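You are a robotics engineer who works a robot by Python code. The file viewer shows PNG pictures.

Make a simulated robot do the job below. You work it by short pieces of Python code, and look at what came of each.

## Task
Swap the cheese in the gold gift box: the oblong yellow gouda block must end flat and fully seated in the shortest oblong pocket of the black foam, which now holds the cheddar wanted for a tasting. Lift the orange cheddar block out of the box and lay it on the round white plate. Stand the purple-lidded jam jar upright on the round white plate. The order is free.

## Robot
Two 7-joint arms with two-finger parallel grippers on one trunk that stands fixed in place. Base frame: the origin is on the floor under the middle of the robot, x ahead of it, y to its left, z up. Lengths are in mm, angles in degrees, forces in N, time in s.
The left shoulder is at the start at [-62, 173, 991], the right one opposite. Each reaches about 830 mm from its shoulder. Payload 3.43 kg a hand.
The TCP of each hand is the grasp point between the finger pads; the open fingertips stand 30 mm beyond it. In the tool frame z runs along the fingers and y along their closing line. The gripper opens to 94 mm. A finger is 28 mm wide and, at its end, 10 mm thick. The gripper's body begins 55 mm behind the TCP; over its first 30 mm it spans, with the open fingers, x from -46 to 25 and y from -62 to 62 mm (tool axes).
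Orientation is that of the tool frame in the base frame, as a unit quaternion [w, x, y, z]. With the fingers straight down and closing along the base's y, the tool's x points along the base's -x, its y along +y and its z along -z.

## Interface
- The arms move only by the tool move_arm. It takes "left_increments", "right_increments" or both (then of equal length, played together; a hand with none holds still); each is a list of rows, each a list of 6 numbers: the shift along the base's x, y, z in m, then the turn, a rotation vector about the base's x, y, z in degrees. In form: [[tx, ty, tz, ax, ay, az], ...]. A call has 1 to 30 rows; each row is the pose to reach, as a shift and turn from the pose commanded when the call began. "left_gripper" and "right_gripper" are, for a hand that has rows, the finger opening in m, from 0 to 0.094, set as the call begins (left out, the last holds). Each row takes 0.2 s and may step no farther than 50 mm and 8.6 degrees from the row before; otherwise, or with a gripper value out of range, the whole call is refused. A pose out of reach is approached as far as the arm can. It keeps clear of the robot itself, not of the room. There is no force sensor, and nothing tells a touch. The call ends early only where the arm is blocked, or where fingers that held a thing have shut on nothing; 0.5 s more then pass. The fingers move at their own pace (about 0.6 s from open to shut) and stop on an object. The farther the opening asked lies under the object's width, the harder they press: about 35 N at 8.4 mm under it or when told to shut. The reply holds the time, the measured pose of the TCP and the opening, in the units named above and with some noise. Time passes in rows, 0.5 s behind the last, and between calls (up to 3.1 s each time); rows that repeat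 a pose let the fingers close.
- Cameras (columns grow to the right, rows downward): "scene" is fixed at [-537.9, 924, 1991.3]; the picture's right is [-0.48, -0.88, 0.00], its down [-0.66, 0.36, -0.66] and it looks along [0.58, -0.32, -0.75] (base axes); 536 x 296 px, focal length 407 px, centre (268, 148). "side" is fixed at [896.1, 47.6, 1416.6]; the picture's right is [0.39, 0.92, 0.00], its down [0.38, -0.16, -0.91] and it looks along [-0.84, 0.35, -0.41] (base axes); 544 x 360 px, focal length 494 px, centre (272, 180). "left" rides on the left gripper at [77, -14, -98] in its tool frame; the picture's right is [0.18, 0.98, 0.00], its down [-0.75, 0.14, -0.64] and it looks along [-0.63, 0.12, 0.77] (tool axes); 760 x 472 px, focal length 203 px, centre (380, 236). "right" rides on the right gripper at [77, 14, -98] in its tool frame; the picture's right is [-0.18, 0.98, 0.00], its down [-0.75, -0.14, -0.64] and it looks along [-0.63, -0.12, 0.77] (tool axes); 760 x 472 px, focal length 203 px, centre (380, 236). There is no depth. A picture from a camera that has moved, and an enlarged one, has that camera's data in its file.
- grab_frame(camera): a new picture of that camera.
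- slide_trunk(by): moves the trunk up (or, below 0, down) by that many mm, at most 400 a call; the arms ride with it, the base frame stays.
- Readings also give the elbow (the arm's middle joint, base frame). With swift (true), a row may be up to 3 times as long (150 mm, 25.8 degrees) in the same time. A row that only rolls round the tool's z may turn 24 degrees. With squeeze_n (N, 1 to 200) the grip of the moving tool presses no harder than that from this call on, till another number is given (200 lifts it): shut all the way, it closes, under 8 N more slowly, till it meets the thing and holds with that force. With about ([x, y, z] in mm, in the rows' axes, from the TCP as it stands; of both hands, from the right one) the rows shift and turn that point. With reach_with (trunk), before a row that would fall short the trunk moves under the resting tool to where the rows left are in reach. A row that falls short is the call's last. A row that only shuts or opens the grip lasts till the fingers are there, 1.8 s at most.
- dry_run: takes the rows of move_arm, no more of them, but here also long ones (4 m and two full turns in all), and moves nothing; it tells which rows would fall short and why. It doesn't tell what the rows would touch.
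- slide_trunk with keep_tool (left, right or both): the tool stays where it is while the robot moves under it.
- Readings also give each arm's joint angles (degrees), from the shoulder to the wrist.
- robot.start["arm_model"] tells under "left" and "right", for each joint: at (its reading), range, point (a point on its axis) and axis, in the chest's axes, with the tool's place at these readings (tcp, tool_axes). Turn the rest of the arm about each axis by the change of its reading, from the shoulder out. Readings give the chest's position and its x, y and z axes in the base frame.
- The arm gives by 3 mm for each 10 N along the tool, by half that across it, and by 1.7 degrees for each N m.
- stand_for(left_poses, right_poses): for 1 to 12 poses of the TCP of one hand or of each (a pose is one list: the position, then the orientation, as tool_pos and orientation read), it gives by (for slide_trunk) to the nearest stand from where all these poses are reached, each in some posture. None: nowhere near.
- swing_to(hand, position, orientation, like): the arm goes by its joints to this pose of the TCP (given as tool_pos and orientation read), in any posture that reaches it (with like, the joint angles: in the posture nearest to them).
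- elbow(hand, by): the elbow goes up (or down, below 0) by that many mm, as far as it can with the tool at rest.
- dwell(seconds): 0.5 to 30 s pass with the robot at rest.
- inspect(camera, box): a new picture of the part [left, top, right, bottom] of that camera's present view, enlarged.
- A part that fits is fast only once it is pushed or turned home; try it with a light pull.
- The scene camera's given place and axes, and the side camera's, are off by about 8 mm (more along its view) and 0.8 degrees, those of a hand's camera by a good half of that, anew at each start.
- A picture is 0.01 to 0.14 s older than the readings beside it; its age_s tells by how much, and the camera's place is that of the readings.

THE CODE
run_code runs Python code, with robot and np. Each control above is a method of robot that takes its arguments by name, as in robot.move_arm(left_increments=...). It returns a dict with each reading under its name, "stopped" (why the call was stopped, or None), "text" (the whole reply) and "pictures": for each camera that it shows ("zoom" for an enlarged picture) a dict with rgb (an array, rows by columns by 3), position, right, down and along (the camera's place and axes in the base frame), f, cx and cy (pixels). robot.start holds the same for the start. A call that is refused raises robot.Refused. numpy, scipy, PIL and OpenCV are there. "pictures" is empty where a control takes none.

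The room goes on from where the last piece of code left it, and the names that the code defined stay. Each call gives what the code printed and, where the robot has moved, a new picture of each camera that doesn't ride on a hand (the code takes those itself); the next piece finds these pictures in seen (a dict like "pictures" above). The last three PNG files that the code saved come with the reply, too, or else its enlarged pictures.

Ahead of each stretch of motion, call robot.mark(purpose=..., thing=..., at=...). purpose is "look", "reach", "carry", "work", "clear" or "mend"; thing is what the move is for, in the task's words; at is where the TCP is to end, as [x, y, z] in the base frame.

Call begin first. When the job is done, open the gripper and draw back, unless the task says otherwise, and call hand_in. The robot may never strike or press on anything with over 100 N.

Request:
begin()

```text
The code runs in /workdir/runs/start0.
t: 0.0
left_tool_pos: [259.2, 342.9, 1153.9]
left_orientation: [0.0, 0.0, 1.0, 0.0]
left_finger_gap: 94.0
left_joint angles: [13.4, -8.5, 7.7, 81.3, -17.8, 95.6, -10.7]
left_elbow: [-27.0, 276.1, 1298.1]
right_tool_pos: [294.3, 39.9, 1190.5]
right_orientation: [0.0, 0.0, 1.0, 0.0]
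right_finger_gap: 94.4
right_joint angles: [-51.8, 25.5, -1.8, 56.2, -19.7, 107.2, 44.2]
right_elbow: [89.0, -142.3, 1276.0]
trunk travel left (down, up): [-268.0, 67.0]
chest position: [-91.8, -0.4, 995.2]
chest axes: [[0.9884, 0.0, -0.1521], [0.0, 1.0, 0.0], [0.1521, 0.0, 0.9884]]
at 0 s; pictures: scene, side
```

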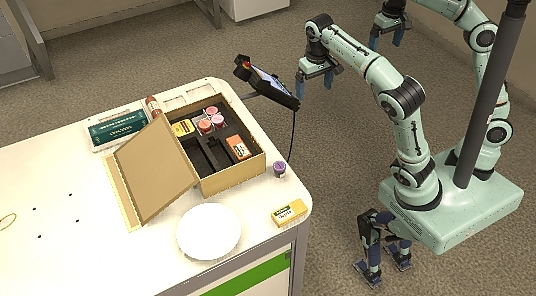

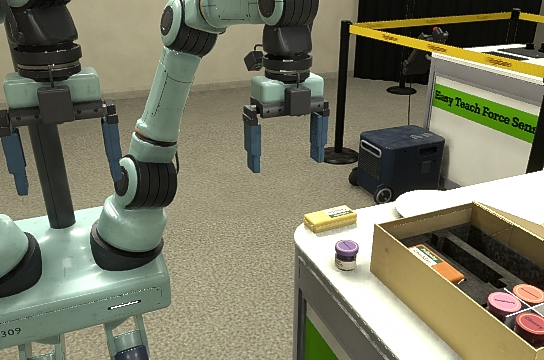

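```python
from PIL import Image
import json
print({k:(v if k not in('pictures','text') else None) for k,v in robot.start.items()})
def save(p,name,scale=1):
    im=Image.fromarray(np.asarray(p['rgb']).astype(np.uint8))
    if scale!=1: im=im.resize((int(im.width*scale),int(im.height*scale)),Image.LANCZOS)
    im.save(name)
r=robot.inspect(camera='scene',box=[140,80,320,270]); z1=r['pictures']['zoom']; save(z1,'z1.png'); print(r['text']); print({k:v for k,v in z1.items() if k!='rgb'}, z1['rgb'].shape)
r=robot.inspect(camera='side',box=[290,170,544,360]); z2=r['pictures']['zoom']; save(z2,'z2.png'); print({k:v for k,v in z2.items() if k!='rgb'}, z2['rgb'].shape)
r=robot.grab_frame(camera='left'); l0=r['pictures']['left']; save(l0,'l0.png',2); print({k:v for k,v in l0.items() if k!='rgb'})
```

```text
{'stopped': None, 'text': None, 't': 0.0, 'left_tool_pos': [259.2, 342.9, 1153.9], 'left_orientation': [0.0, 0.0, 1.0, 0.0], 'left_finger_gap': 94.0, 'left_joint angles': [13.4, -8.5, 7.7, 81.3, -17.8, 95.6, -10.7], 'left_elbow': [-27.0, 276.1, 1298.1], 'right_tool_pos': [294.3, 39.9, 1190.5], 'right_orientation': [0.0, 0.0, 1.0, 0.0], 'right_finger_gap': 94.4, 'right_joint angles': [-51.8, 25.5, -1.8, 56.2, -19.7, 107.2, 44.2], 'right_elbow': [89.0, -142.3, 1276.0], 'trunk travel left (down, up)': [-268.0, 67.0], 'chest position': [-91.8, -0.4, 995.2], 'chest axes': [[0.9884, 0.0, -0.1521], [0.0, 1.0, 0.0], [0.1521, 0.0, 0.9884]], 'pictures': None, 'arm_model': {'left': {'at': [13.37, -8.5, 7.67, 81.35, -17.76, 95.57, -10.75], 'range': [[-129.0, 129.0], [-84.0, 118.0], [-147.0, 147.0], [2.0, 147.0], [-164.0, 164.0], [-115.0, 115.0], [-172.0, 172.0]], 'point': [[30.0, 119.2, -148.5], [30.0, 173.4, 0.0], [16.1, 203.1, 91.0], [18.6, 277.4, 307.0], [98.9, 305.1, 362.8], [291.5,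 342.7, 412.3], [302.2, 342.7, 343.1]], 'axis': [[0.0, 0.3429, 0.9394], [-0.2312, 0.9139, -0.3336], [0.1437, -0.307, -0.9408], [-0.1007, 0.9412, -0.3226], [-0.9517, -0.1857, -0.2448], [-0.1844, 0.9824, -0.0283], [-0.1522, -0.0001, 0.9884]], 'slides': [False, False, False, False, False, False, False], 'tcp': [322.7, 342.7, 209.7], 'tool_axes': [[-0.9884, -0.0001, -0.1522], [-0.0001, 1.0, 0.0001], [0.1522, 0.0001, -0.9884]]}, 'right': {'at': [-51.78, 25.53, -1.75, 56.2, -19.67, 107.19, 44.19], 'range': [[-129.0, 129.0], [-84.0, 118.0], [-147.0, 147.0], [2.0, 147.0], [-164.0, 164.0], [-115.0, 115.0], [-172.0, 172.0]], 'point': [[30.0, -119.2, -148.5], [30.0, -173.4, 0.0], [55.8, -172.6, 93.2], [136.6, -142.4, 304.7], [193.2, -94.5, 374.2], [321.1, 40.3, 454.5], [331.8, 40.3, 385.3]], 'axis': [[0.0, 0.3429, -0.9394], [-0.7856, 0.5812, 0.2122], [0.2667, 0.0087, 0.9638], [-0.7682, 0.6059, 0.2071], [0.6321, 0.6659, 0.3964], [-0.6889, 0.7171, -0.1061], [0.1522, 0.0001, -0.9884]], 'slides': [False, False, False, False, False, False, False], 'tcp': [352.3, 40.3, 251.8], 'tool_axes': [[-0.9884, 0.0001, -0.1522], [0.0001, 1.0, 0.0001], [0.1522, 0.0001, -0.9884]]}}}
1.56 times; it has an f, cx and cy of its own
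{'position': array([-537.9,  924. , 1991.3]), 'right': array([-0.4787, -0.878 ,  0.    ]), 'down': array([-0.659 ,  0.3593, -0.6608]), 'along': array([ 0.5802, -0.3163, -0.7506]), 'f': 633.5, 'cx': 327.2, 'cy': 105.9, 'age_s': 0.08} (296, 536, 3)
{'position': array([ 896.1,   47.6, 1416.6]), 'right': array([0.3879, 0.9217, 0.    ]), 'down': array([ 0.3772, -0.1587, -0.9124]), 'along': array([-0.841 ,  0.3539, -0.4092]), 'f': 937.0, 'cx': 28.6, 'cy': 18.9, 'age_s': 0.053} (360, 544, 3)
{'position': array([ 182.5,  328.8, 1250.5]), 'right': array([-1.854e-01,  9.827e-01, -1.000e-04]), 'down': array([0.7529, 0.1421, 0.6427]), 'along': array([ 0.6315,  0.1191, -0.7662]), 'f': 203.2, 'cx': 380.0, 'cy': 236.0, 'age_s': 0.043}
at 0 s; pictures: z1.png, z2.png, l0.png
```

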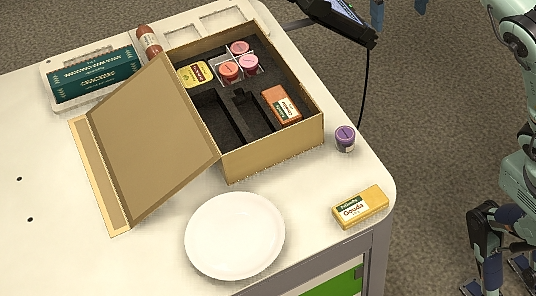

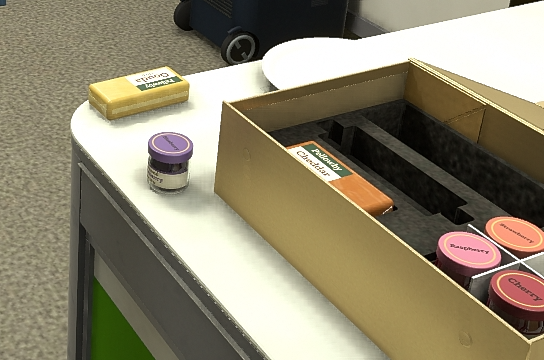

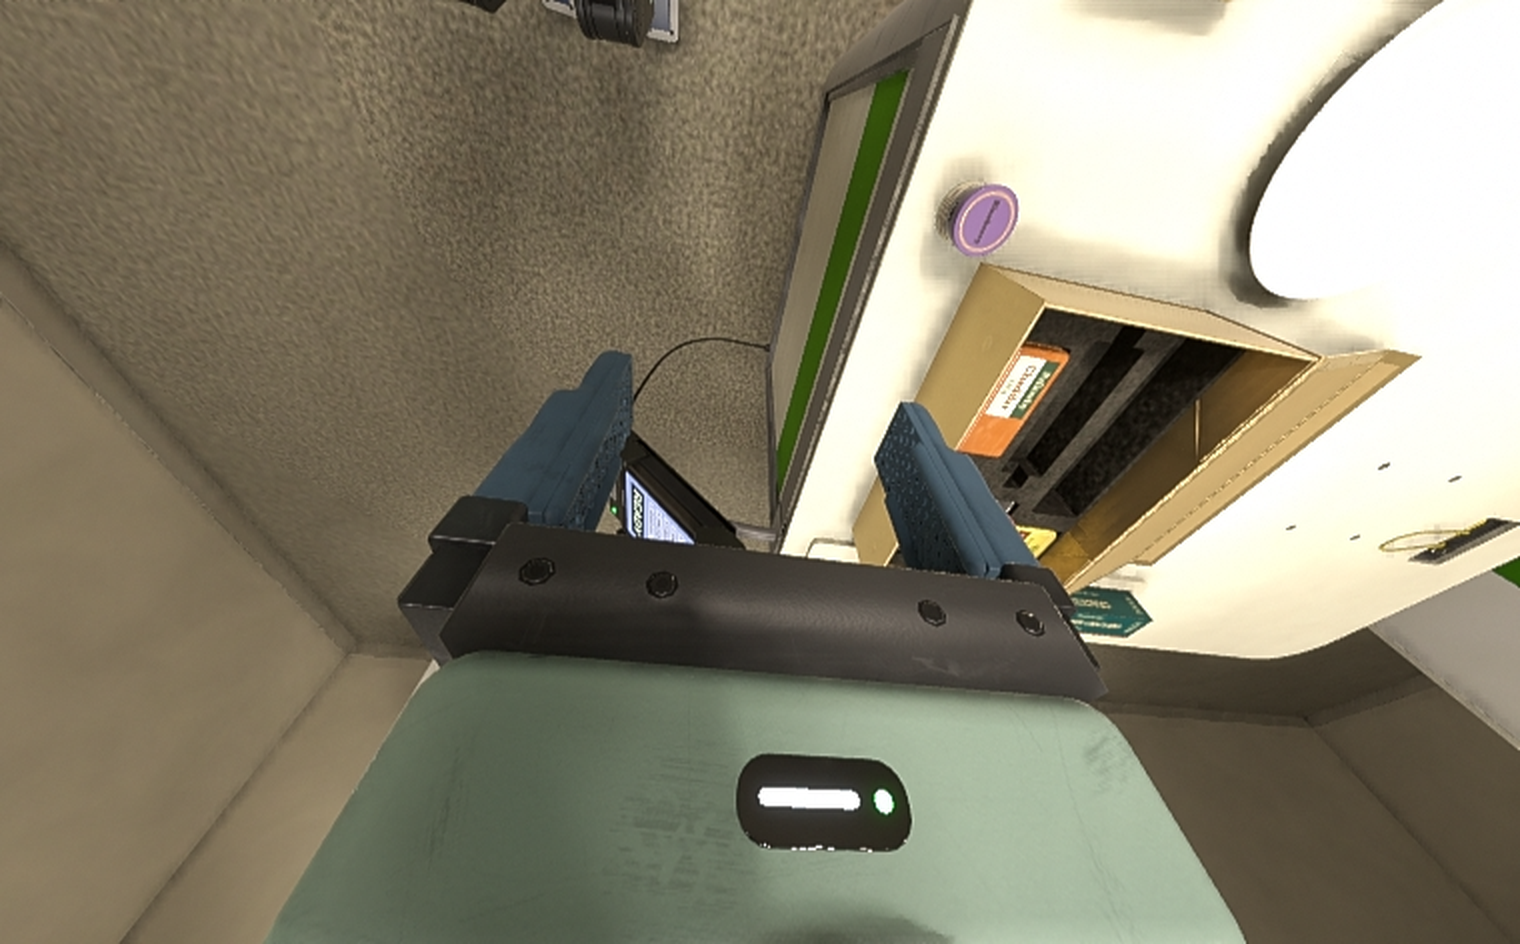

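```python
from PIL import ImageDraw
Z={}
def zoom(cam,box,name,scale=2):
    r=robot.inspect(camera=cam,box=box); p=r['pictures']['zoom']; Z[name]=p; p['S']=scale; save(p,name+'.png',scale); print(name,r['text'][:60],p['rgb'].shape); return p
def grab(cam,name,scale=2):
    r=robot.grab_frame(camera=cam); p=r['pictures'][cam]; Z[name]=p; p['S']=scale; save(p,name+'.png',scale); return p
def ray(p,u,v):
    S=p.get('S',1); u=u/S; v=v/S
    d=np.array(p['along'])+np.array(p['right'])*(u-p['cx'])/p['f']+np.array(p['down'])*(v-p['cy'])/p['f']
    return np.array(p['position'],float),d/np.linalg.norm(d)
def onz(p,u,v,z):
    o,d=ray(p,u,v); return o+d*(z-o[2])/d[2]
def proj(p,X):
    S=p.get('S',1); d=np.array(X,float)-np.array(p['position']); z=d@np.array(p['along'])
    return np.array([(p['cx']+p['f']*(d@np.array(p['right']))/z)*S,(p['cy']+p['f']*(d@np.array(p['down']))/z)*S])
def tri(*obs):
    A=np.zeros((3,3));b=np.zeros(3);rs=[]
    for p,u,v in obs:
        o,d=ray(p,u,v);M=np.eye(3)-np.outer(d,d);A+=M;b+=M@o;rs.append((o,d))
    X=np.linalg.solve(A,b)
    return X.round(1),[round(float(np.linalg.norm(np.cross(X-o,d))),1) for o,d in rs]
zoom('scene',[185,115,275,175],'s_box',3)
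zoom('side',[365,200,500,290],'d_box',3)
zoom('left',[450,130,630,270],'l_box',2)
```

```text
s_box 4.93 times; it has an f, cx and cy of its own (296, 536, 3)
d_box 4.00 times; it has an f, cx and cy of its own (360, 544, 3)
l_box 3.37 times; it has an f, cx and cy of its own (472, 760, 3)
at 0 s; pictures: s_box.png, d_box.png, l_box.png
```

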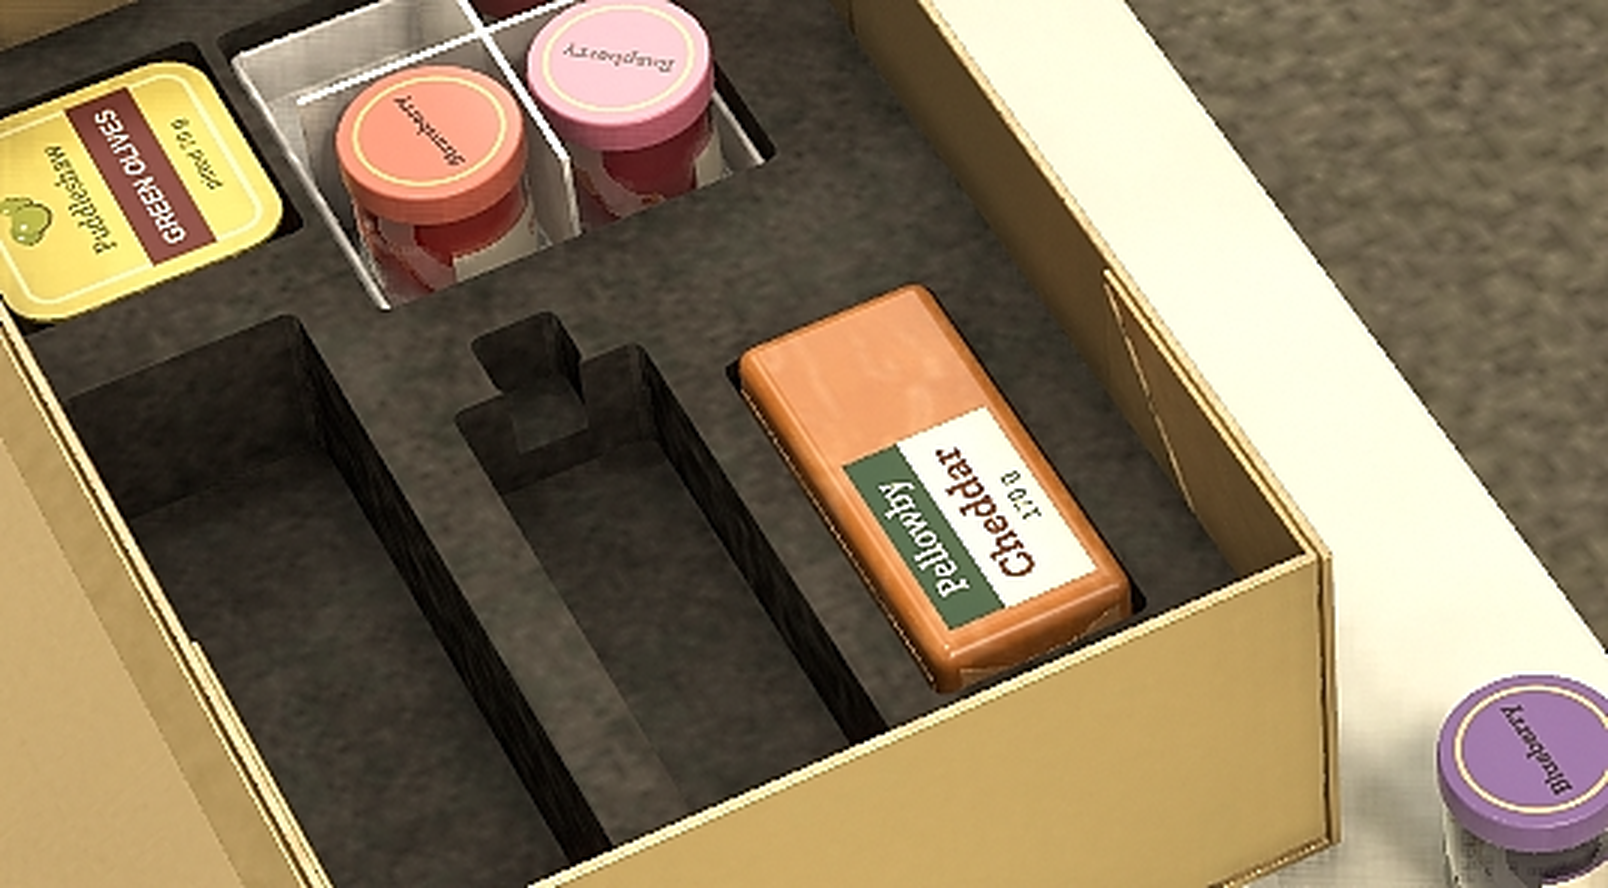

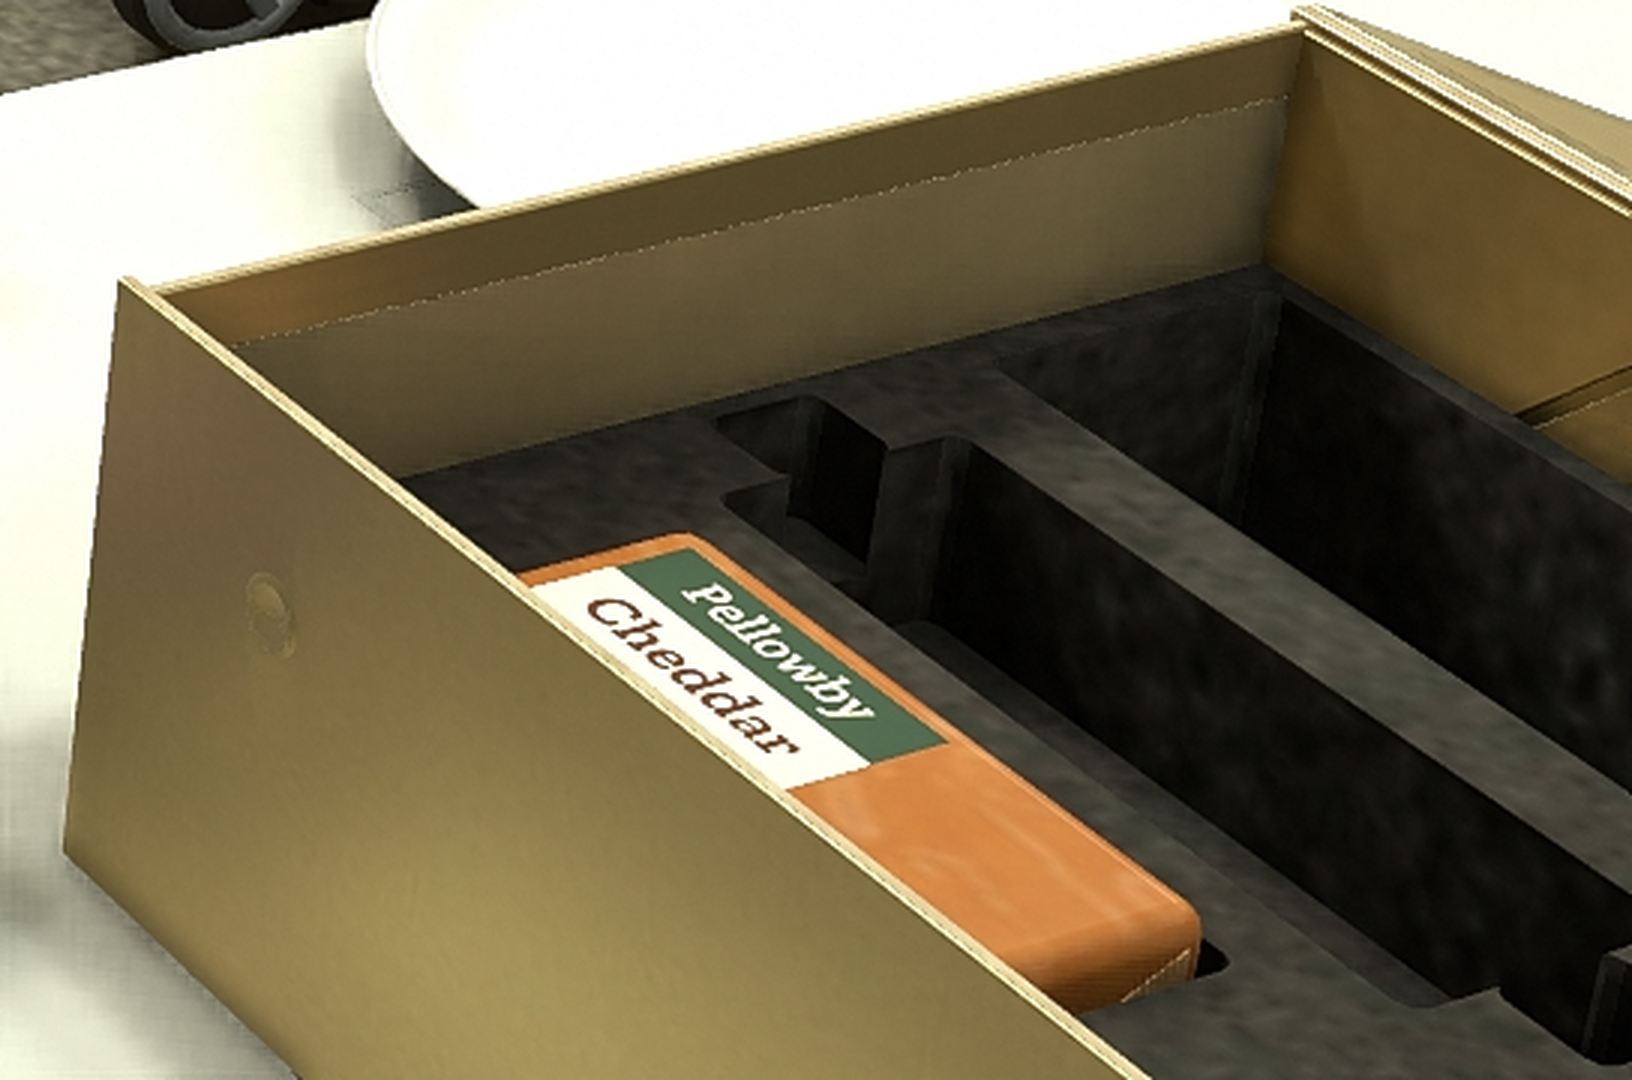

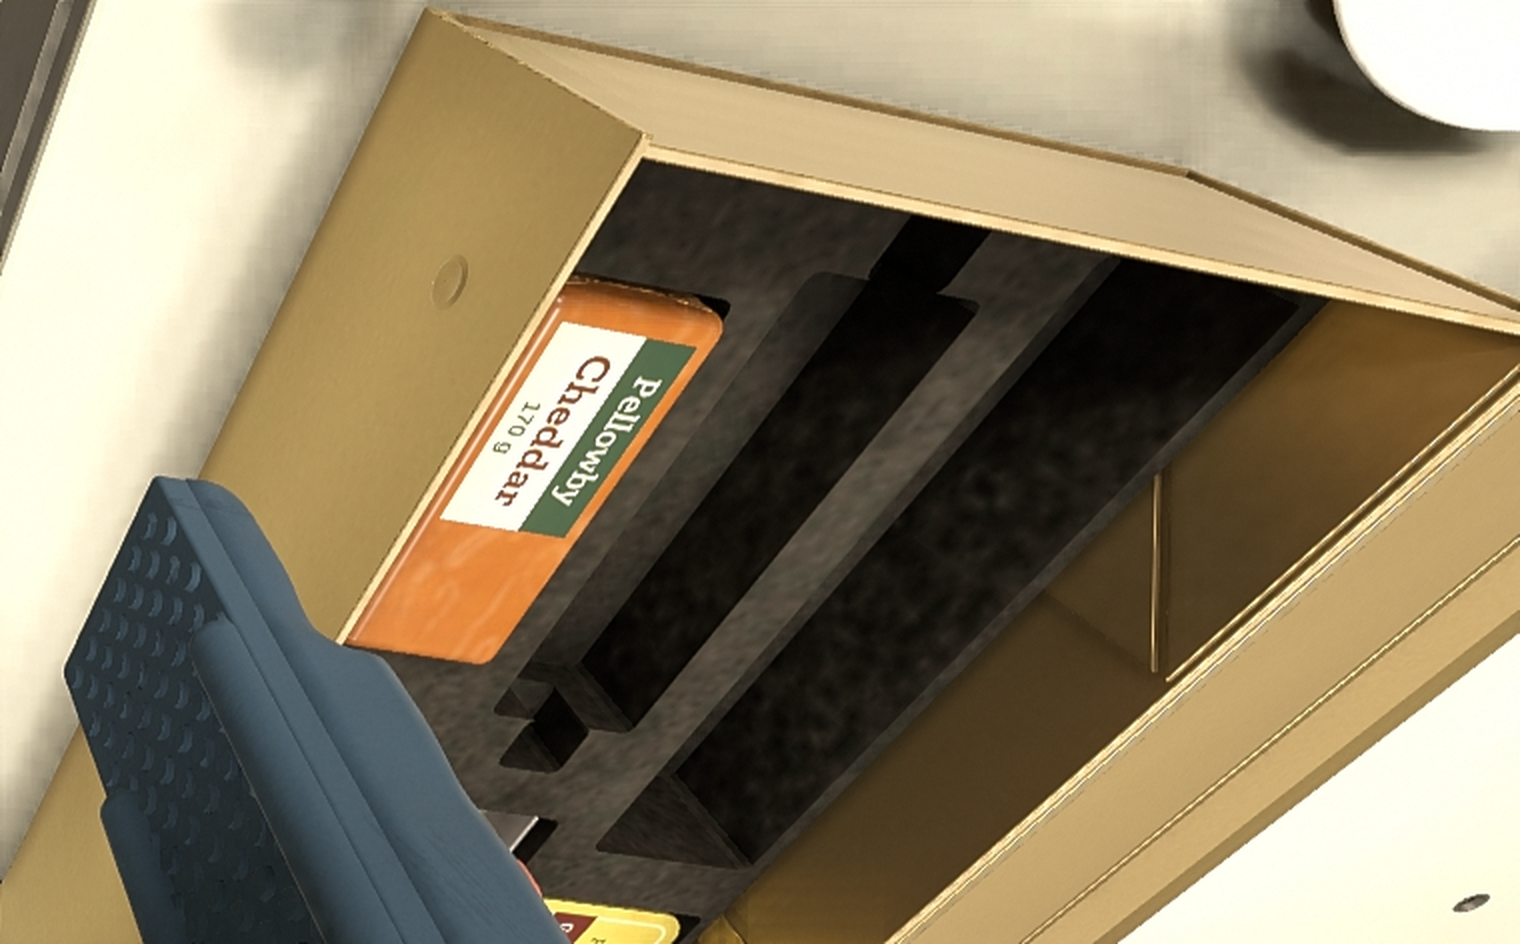

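```python
zoom('scene',[240,155,330,235],'s_g',3)
zoom('side',[290,195,390,280],'d_g',3)
grab('right','r0',2)
```

```text
s_g 3.70 times; it has an f, cx and cy of its own (296, 536, 3)
d_g 4.24 times; it has an f, cx and cy of its own (360, 544, 3)
at 0 s; pictures: s_g.png, d_g.png, r0.png
```

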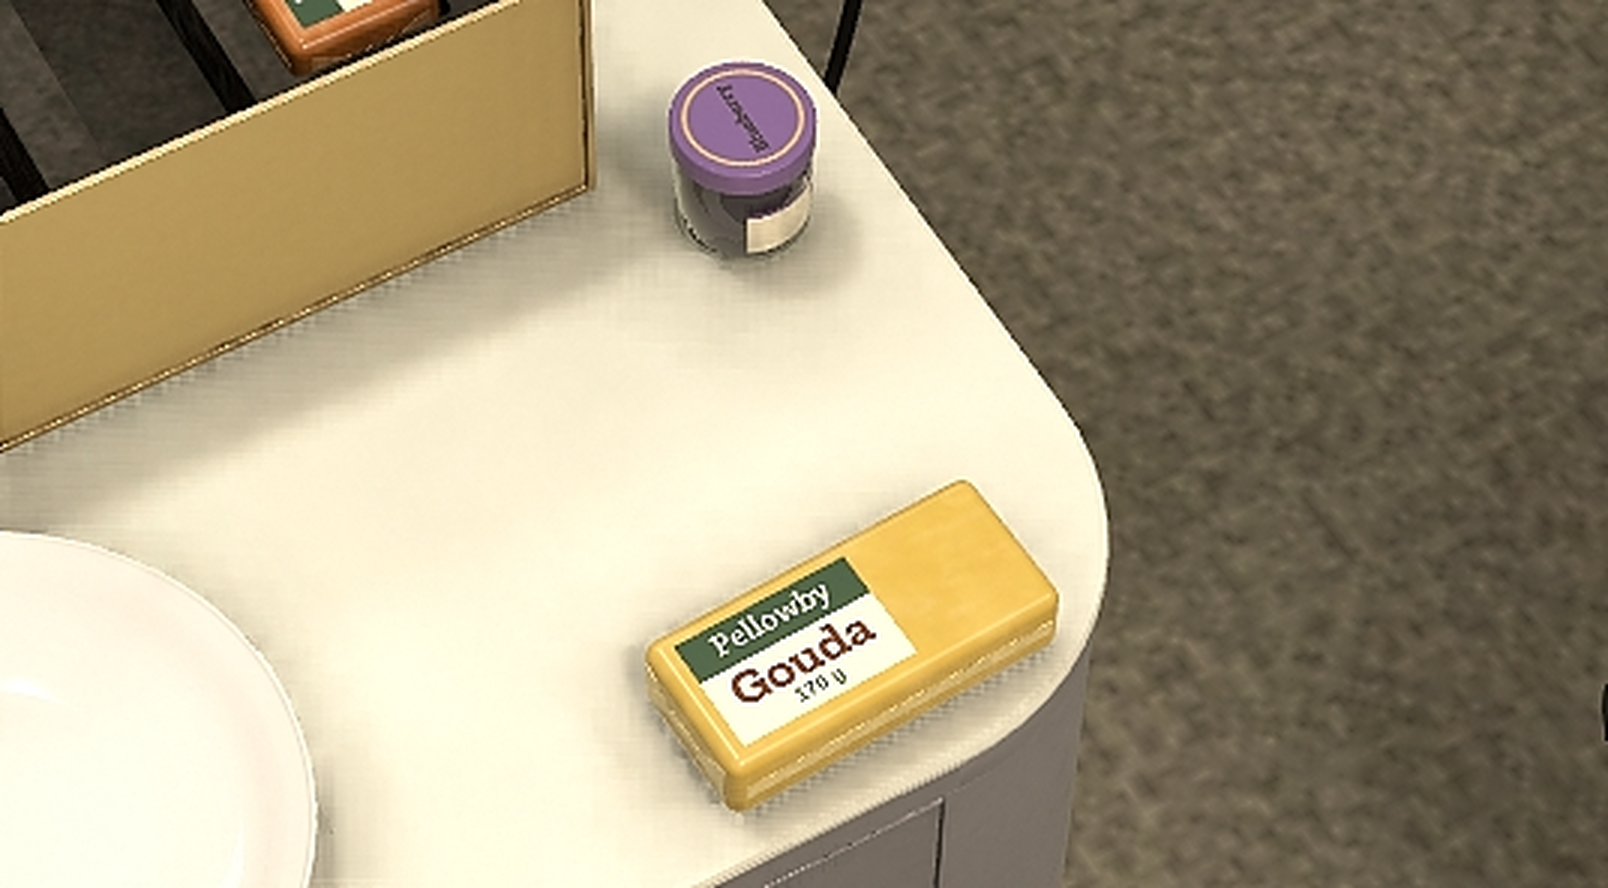

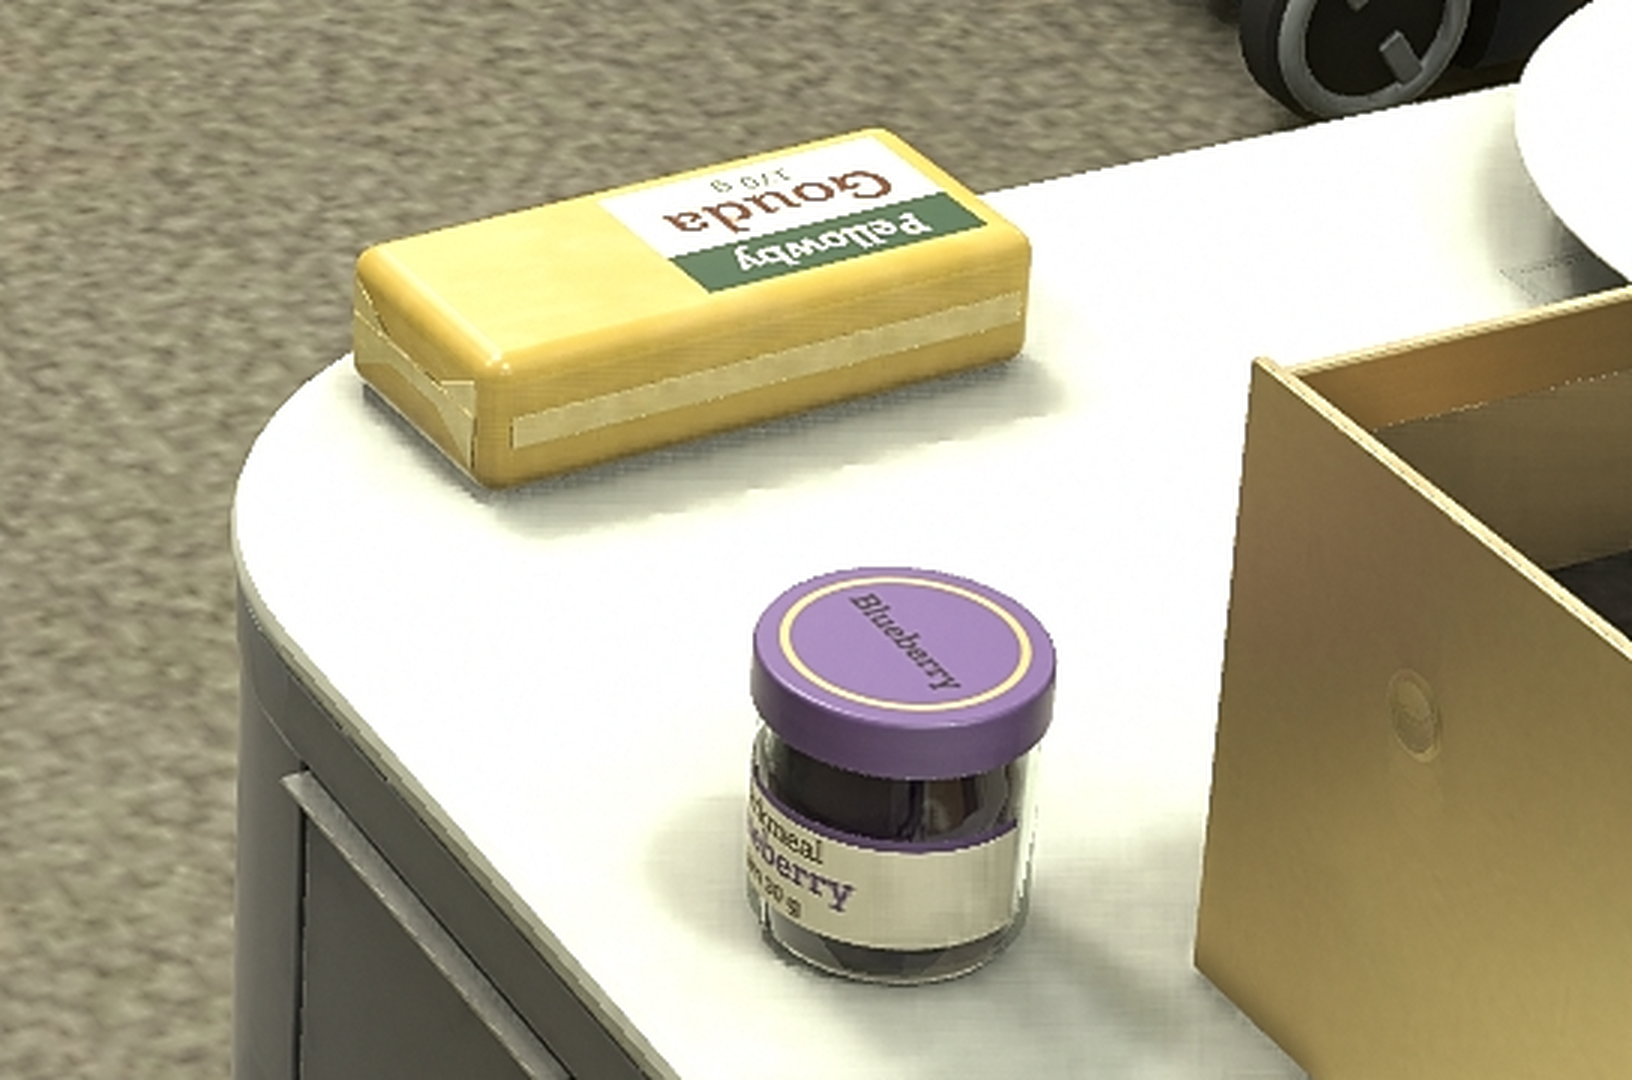

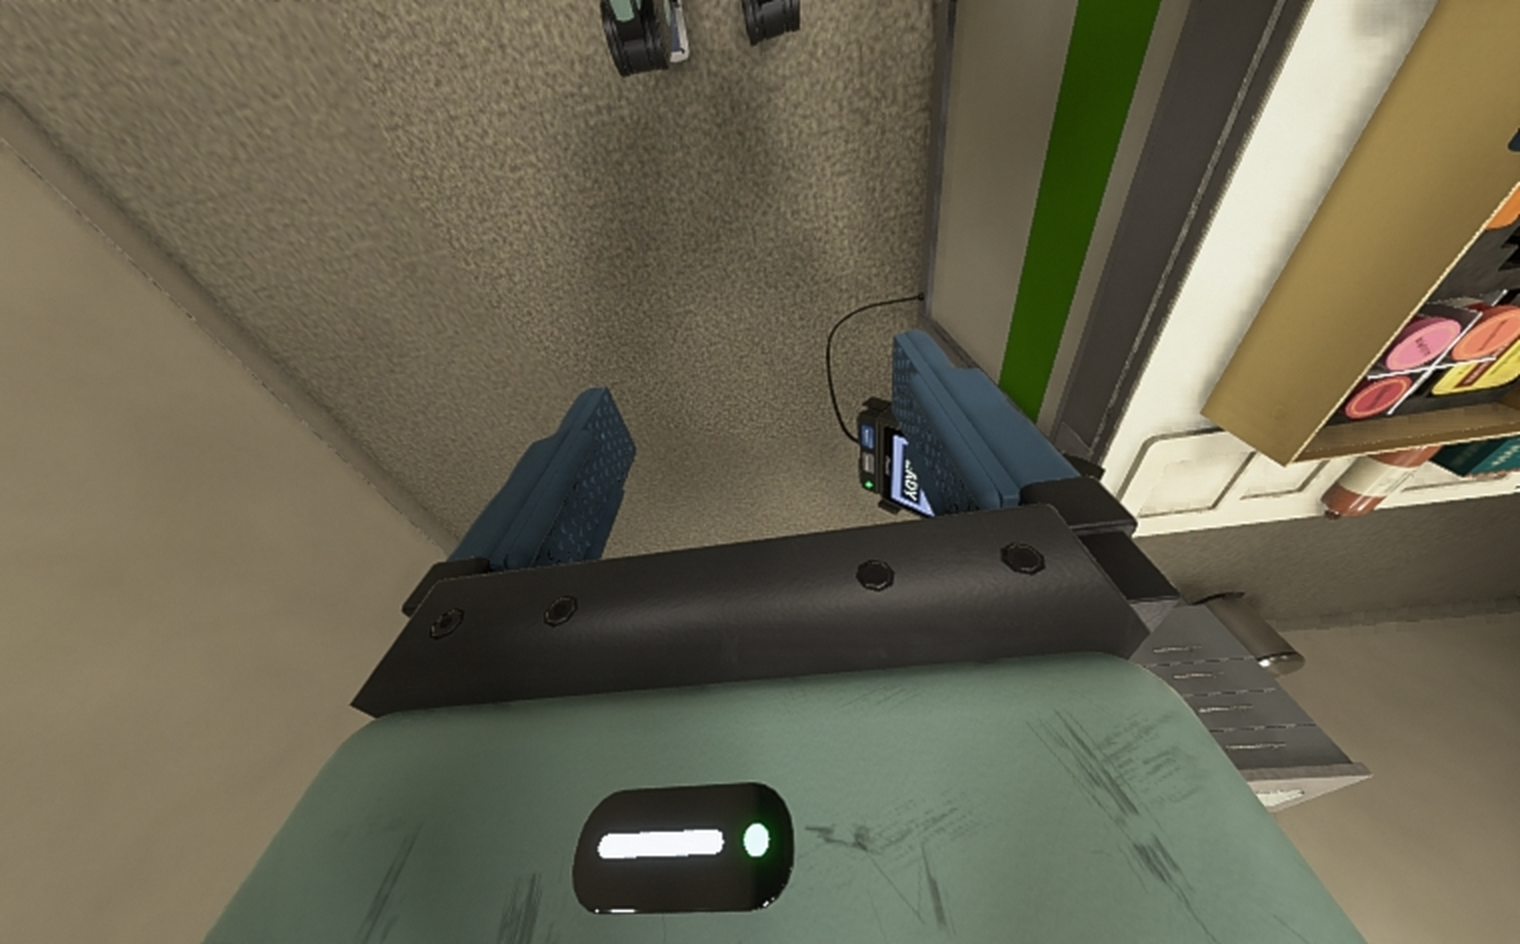

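```python
zoom('left',[440,0,640,140],'l_j',2)
zoom('scene',[165,190,255,268],'s_p',3)
zoom('scene',[155,88,275,160],'s_far',3)
S,D,L,SG,DG=Z['s_box'],Z['d_box'],Z['l_box'],Z['s_g'],Z['d_g']
pts={
'ch_gP':[(S,948,630),(D,692,548),(L,696,347)],
'ch_gy':[(S,842,465),(D,949,742),(L,566,538)],
'ch_mP':[(S,1006,608),(D,616,567),(L,646,337)],
'ch_my':[(S,897,443),(D,871,763),(L,518,531)],
'ch_wC':[(S,1097,571),(L,562,322)],
'ch_wr':[(S,985,406),(L,441,519)],
'boxtop_near':[(S,1328,550),(D,122,279),(L,646,133),(DG,1257,361)],
'boxbot_near':[(S,1338,843),(D,64,852),(L,428,8),(DG,1195,965),(SG,594,188)],
'jar':[(S,1537,748),(SG,742,118),(DG,905,642),(l0,986/2,219/2)],
'g_gP':[(SG,675,646),(DG,988,225)],
'g_gy':[(SG,845,557),(DG,710,293)],
'g_mP':[(SG,699,683),(DG,946,192)],
'g_my':[(SG,871,592),(DG,667,257)],
'g_wG':[(SG,743,746),(DG,877,137)],
'g_wa':[(SG,916,652),(DG,601,199)],
}
for k,v in pts.items(): print(k,*tri(*v))
```

```text
l_j 3.37 times; it has an f, cx and cy of its own (472, 760, 3)
s_p 3.80 times; it has an f, cx and cy of its own (296, 536, 3)
s_far 4.11 times; it has an f, cx and cy of its own (296, 536, 3)
ch_gP [283.4 593.6 940.3] [8.1, 8.7, 5.0]
ch_gy [339.6 594.4 940.2] [9.0, 9.1, 6.4]
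ch_mP [283.1 579.6 940.5] [8.6, 9.0, 5.0]
ch_my [339.7 580.3 940.4] [9.1, 9.1, 6.3]
ch_wC [274.9 551.7 951.1] [1.1, 1.1]
ch_wr [328.9 552.2 953.1] [0.5, 0.5]
boxtop_near [235.4 523.6 976.4] [10.6, 5.5, 5.8, 5.7]
boxbot_near [234.7 520.8 873.9] [9.1, 8.0, 7.6, 7.9, 9.2]
jar [201.6 484.2 923.3] [6.8, 6.4, 10.9, 6.3]
g_gP [ 63.5 586.2 899.3] [8.2, 8.2]
g_gy [ 65.9 529.3 899.4] [8.3, 8.3]
g_mP [ 49.6 586.1 899.2] [8.1, 8.1]
g_my [ 51.9 528.8 899.6] [8.2, 8.2]
g_wG [ 26.1 585.6 899.3] [8.4, 8.4]
g_wa [ 28.5 528.2 899.9] [8.3, 8.3]
at 0 s; pictures: l_j.png, s_p.png, s_far.png
```

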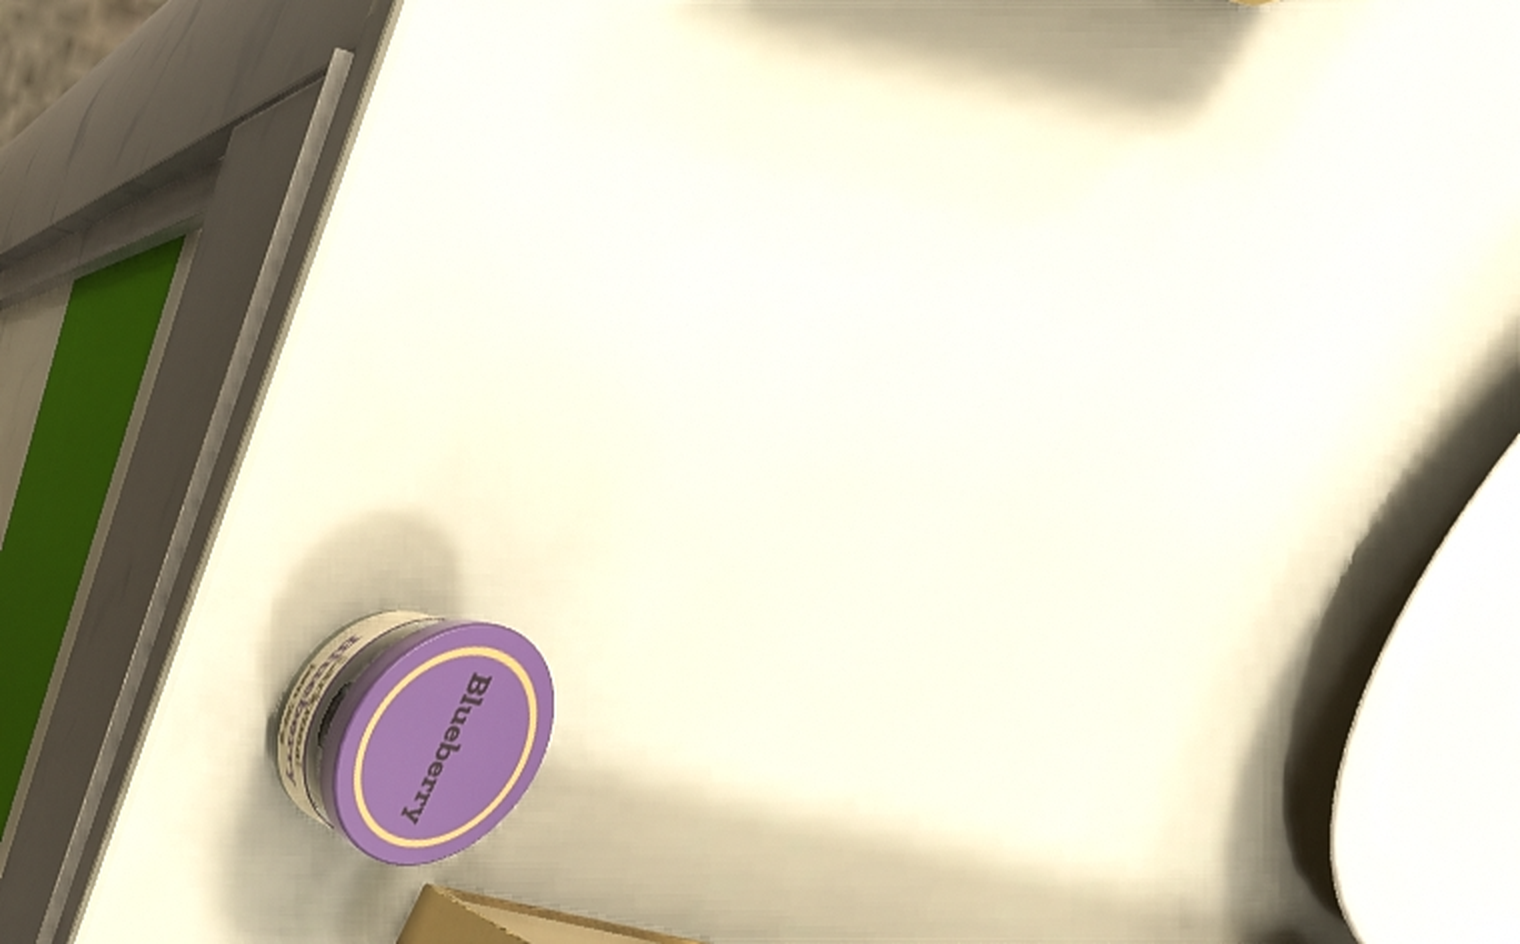

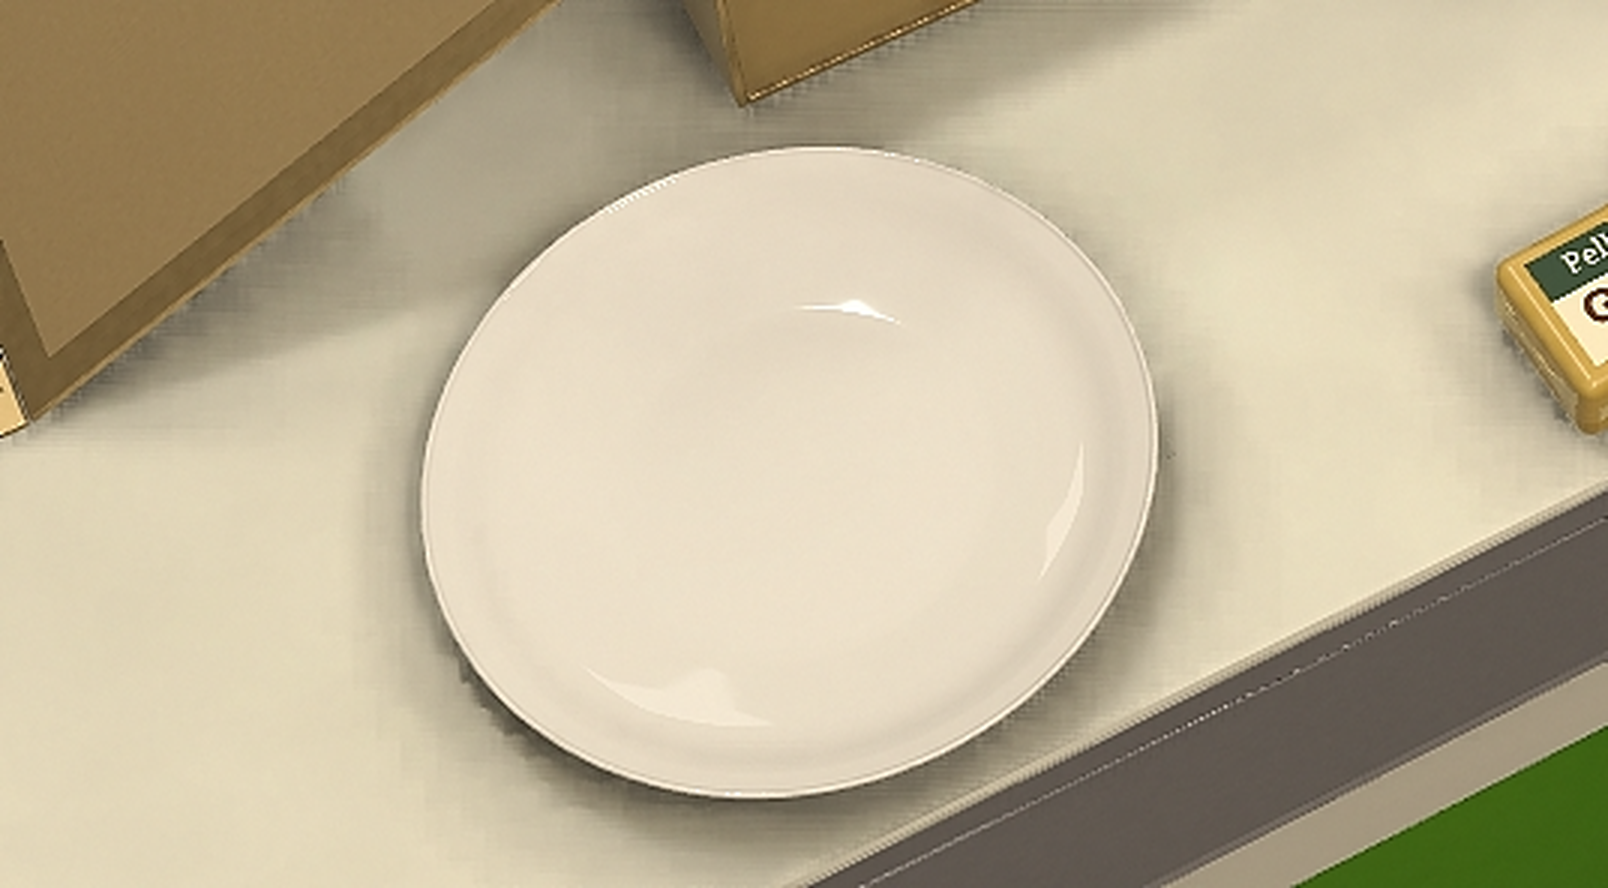

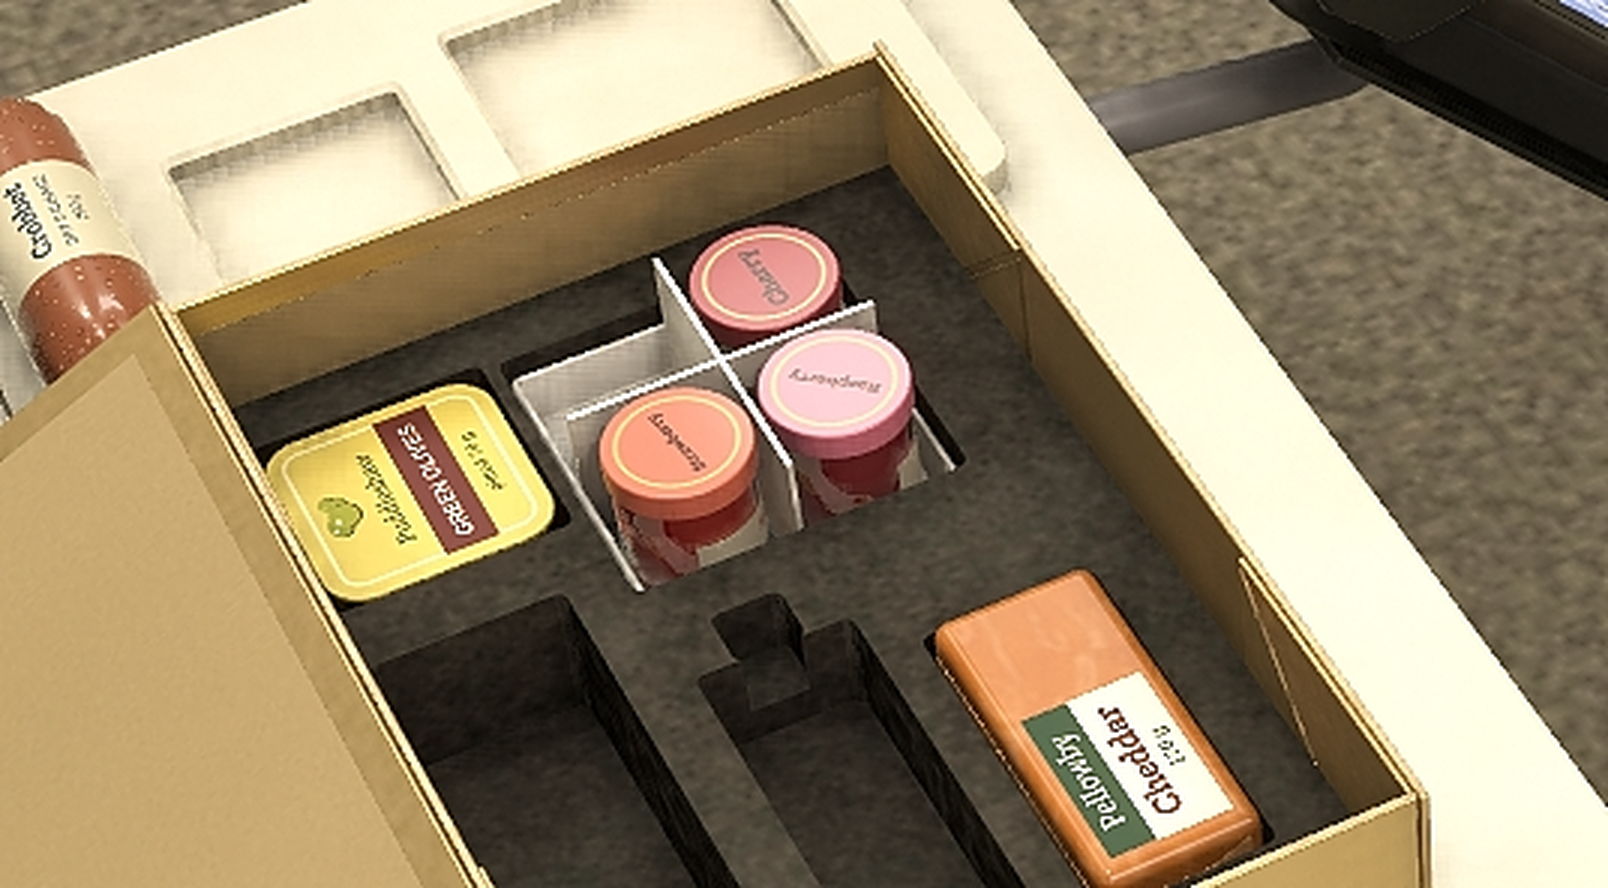

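```python
zoom('side',[235,85,345,180],'d_lf',3)
zoom('side',[0,100,135,205],'d_rf',3)
zoom('scene',[288,50,348,105],'s_lf',3)
```

```text
d_lf 3.79 times; it has an f, cx and cy of its own (360, 544, 3)
d_rf 3.43 times; it has an f, cx and cy of its own (360, 544, 3)
s_lf 5.38 times; it has an f, cx and cy of its own (296, 536, 3)
at 0 s; pictures: d_lf.png, d_rf.png, s_lf.png
```

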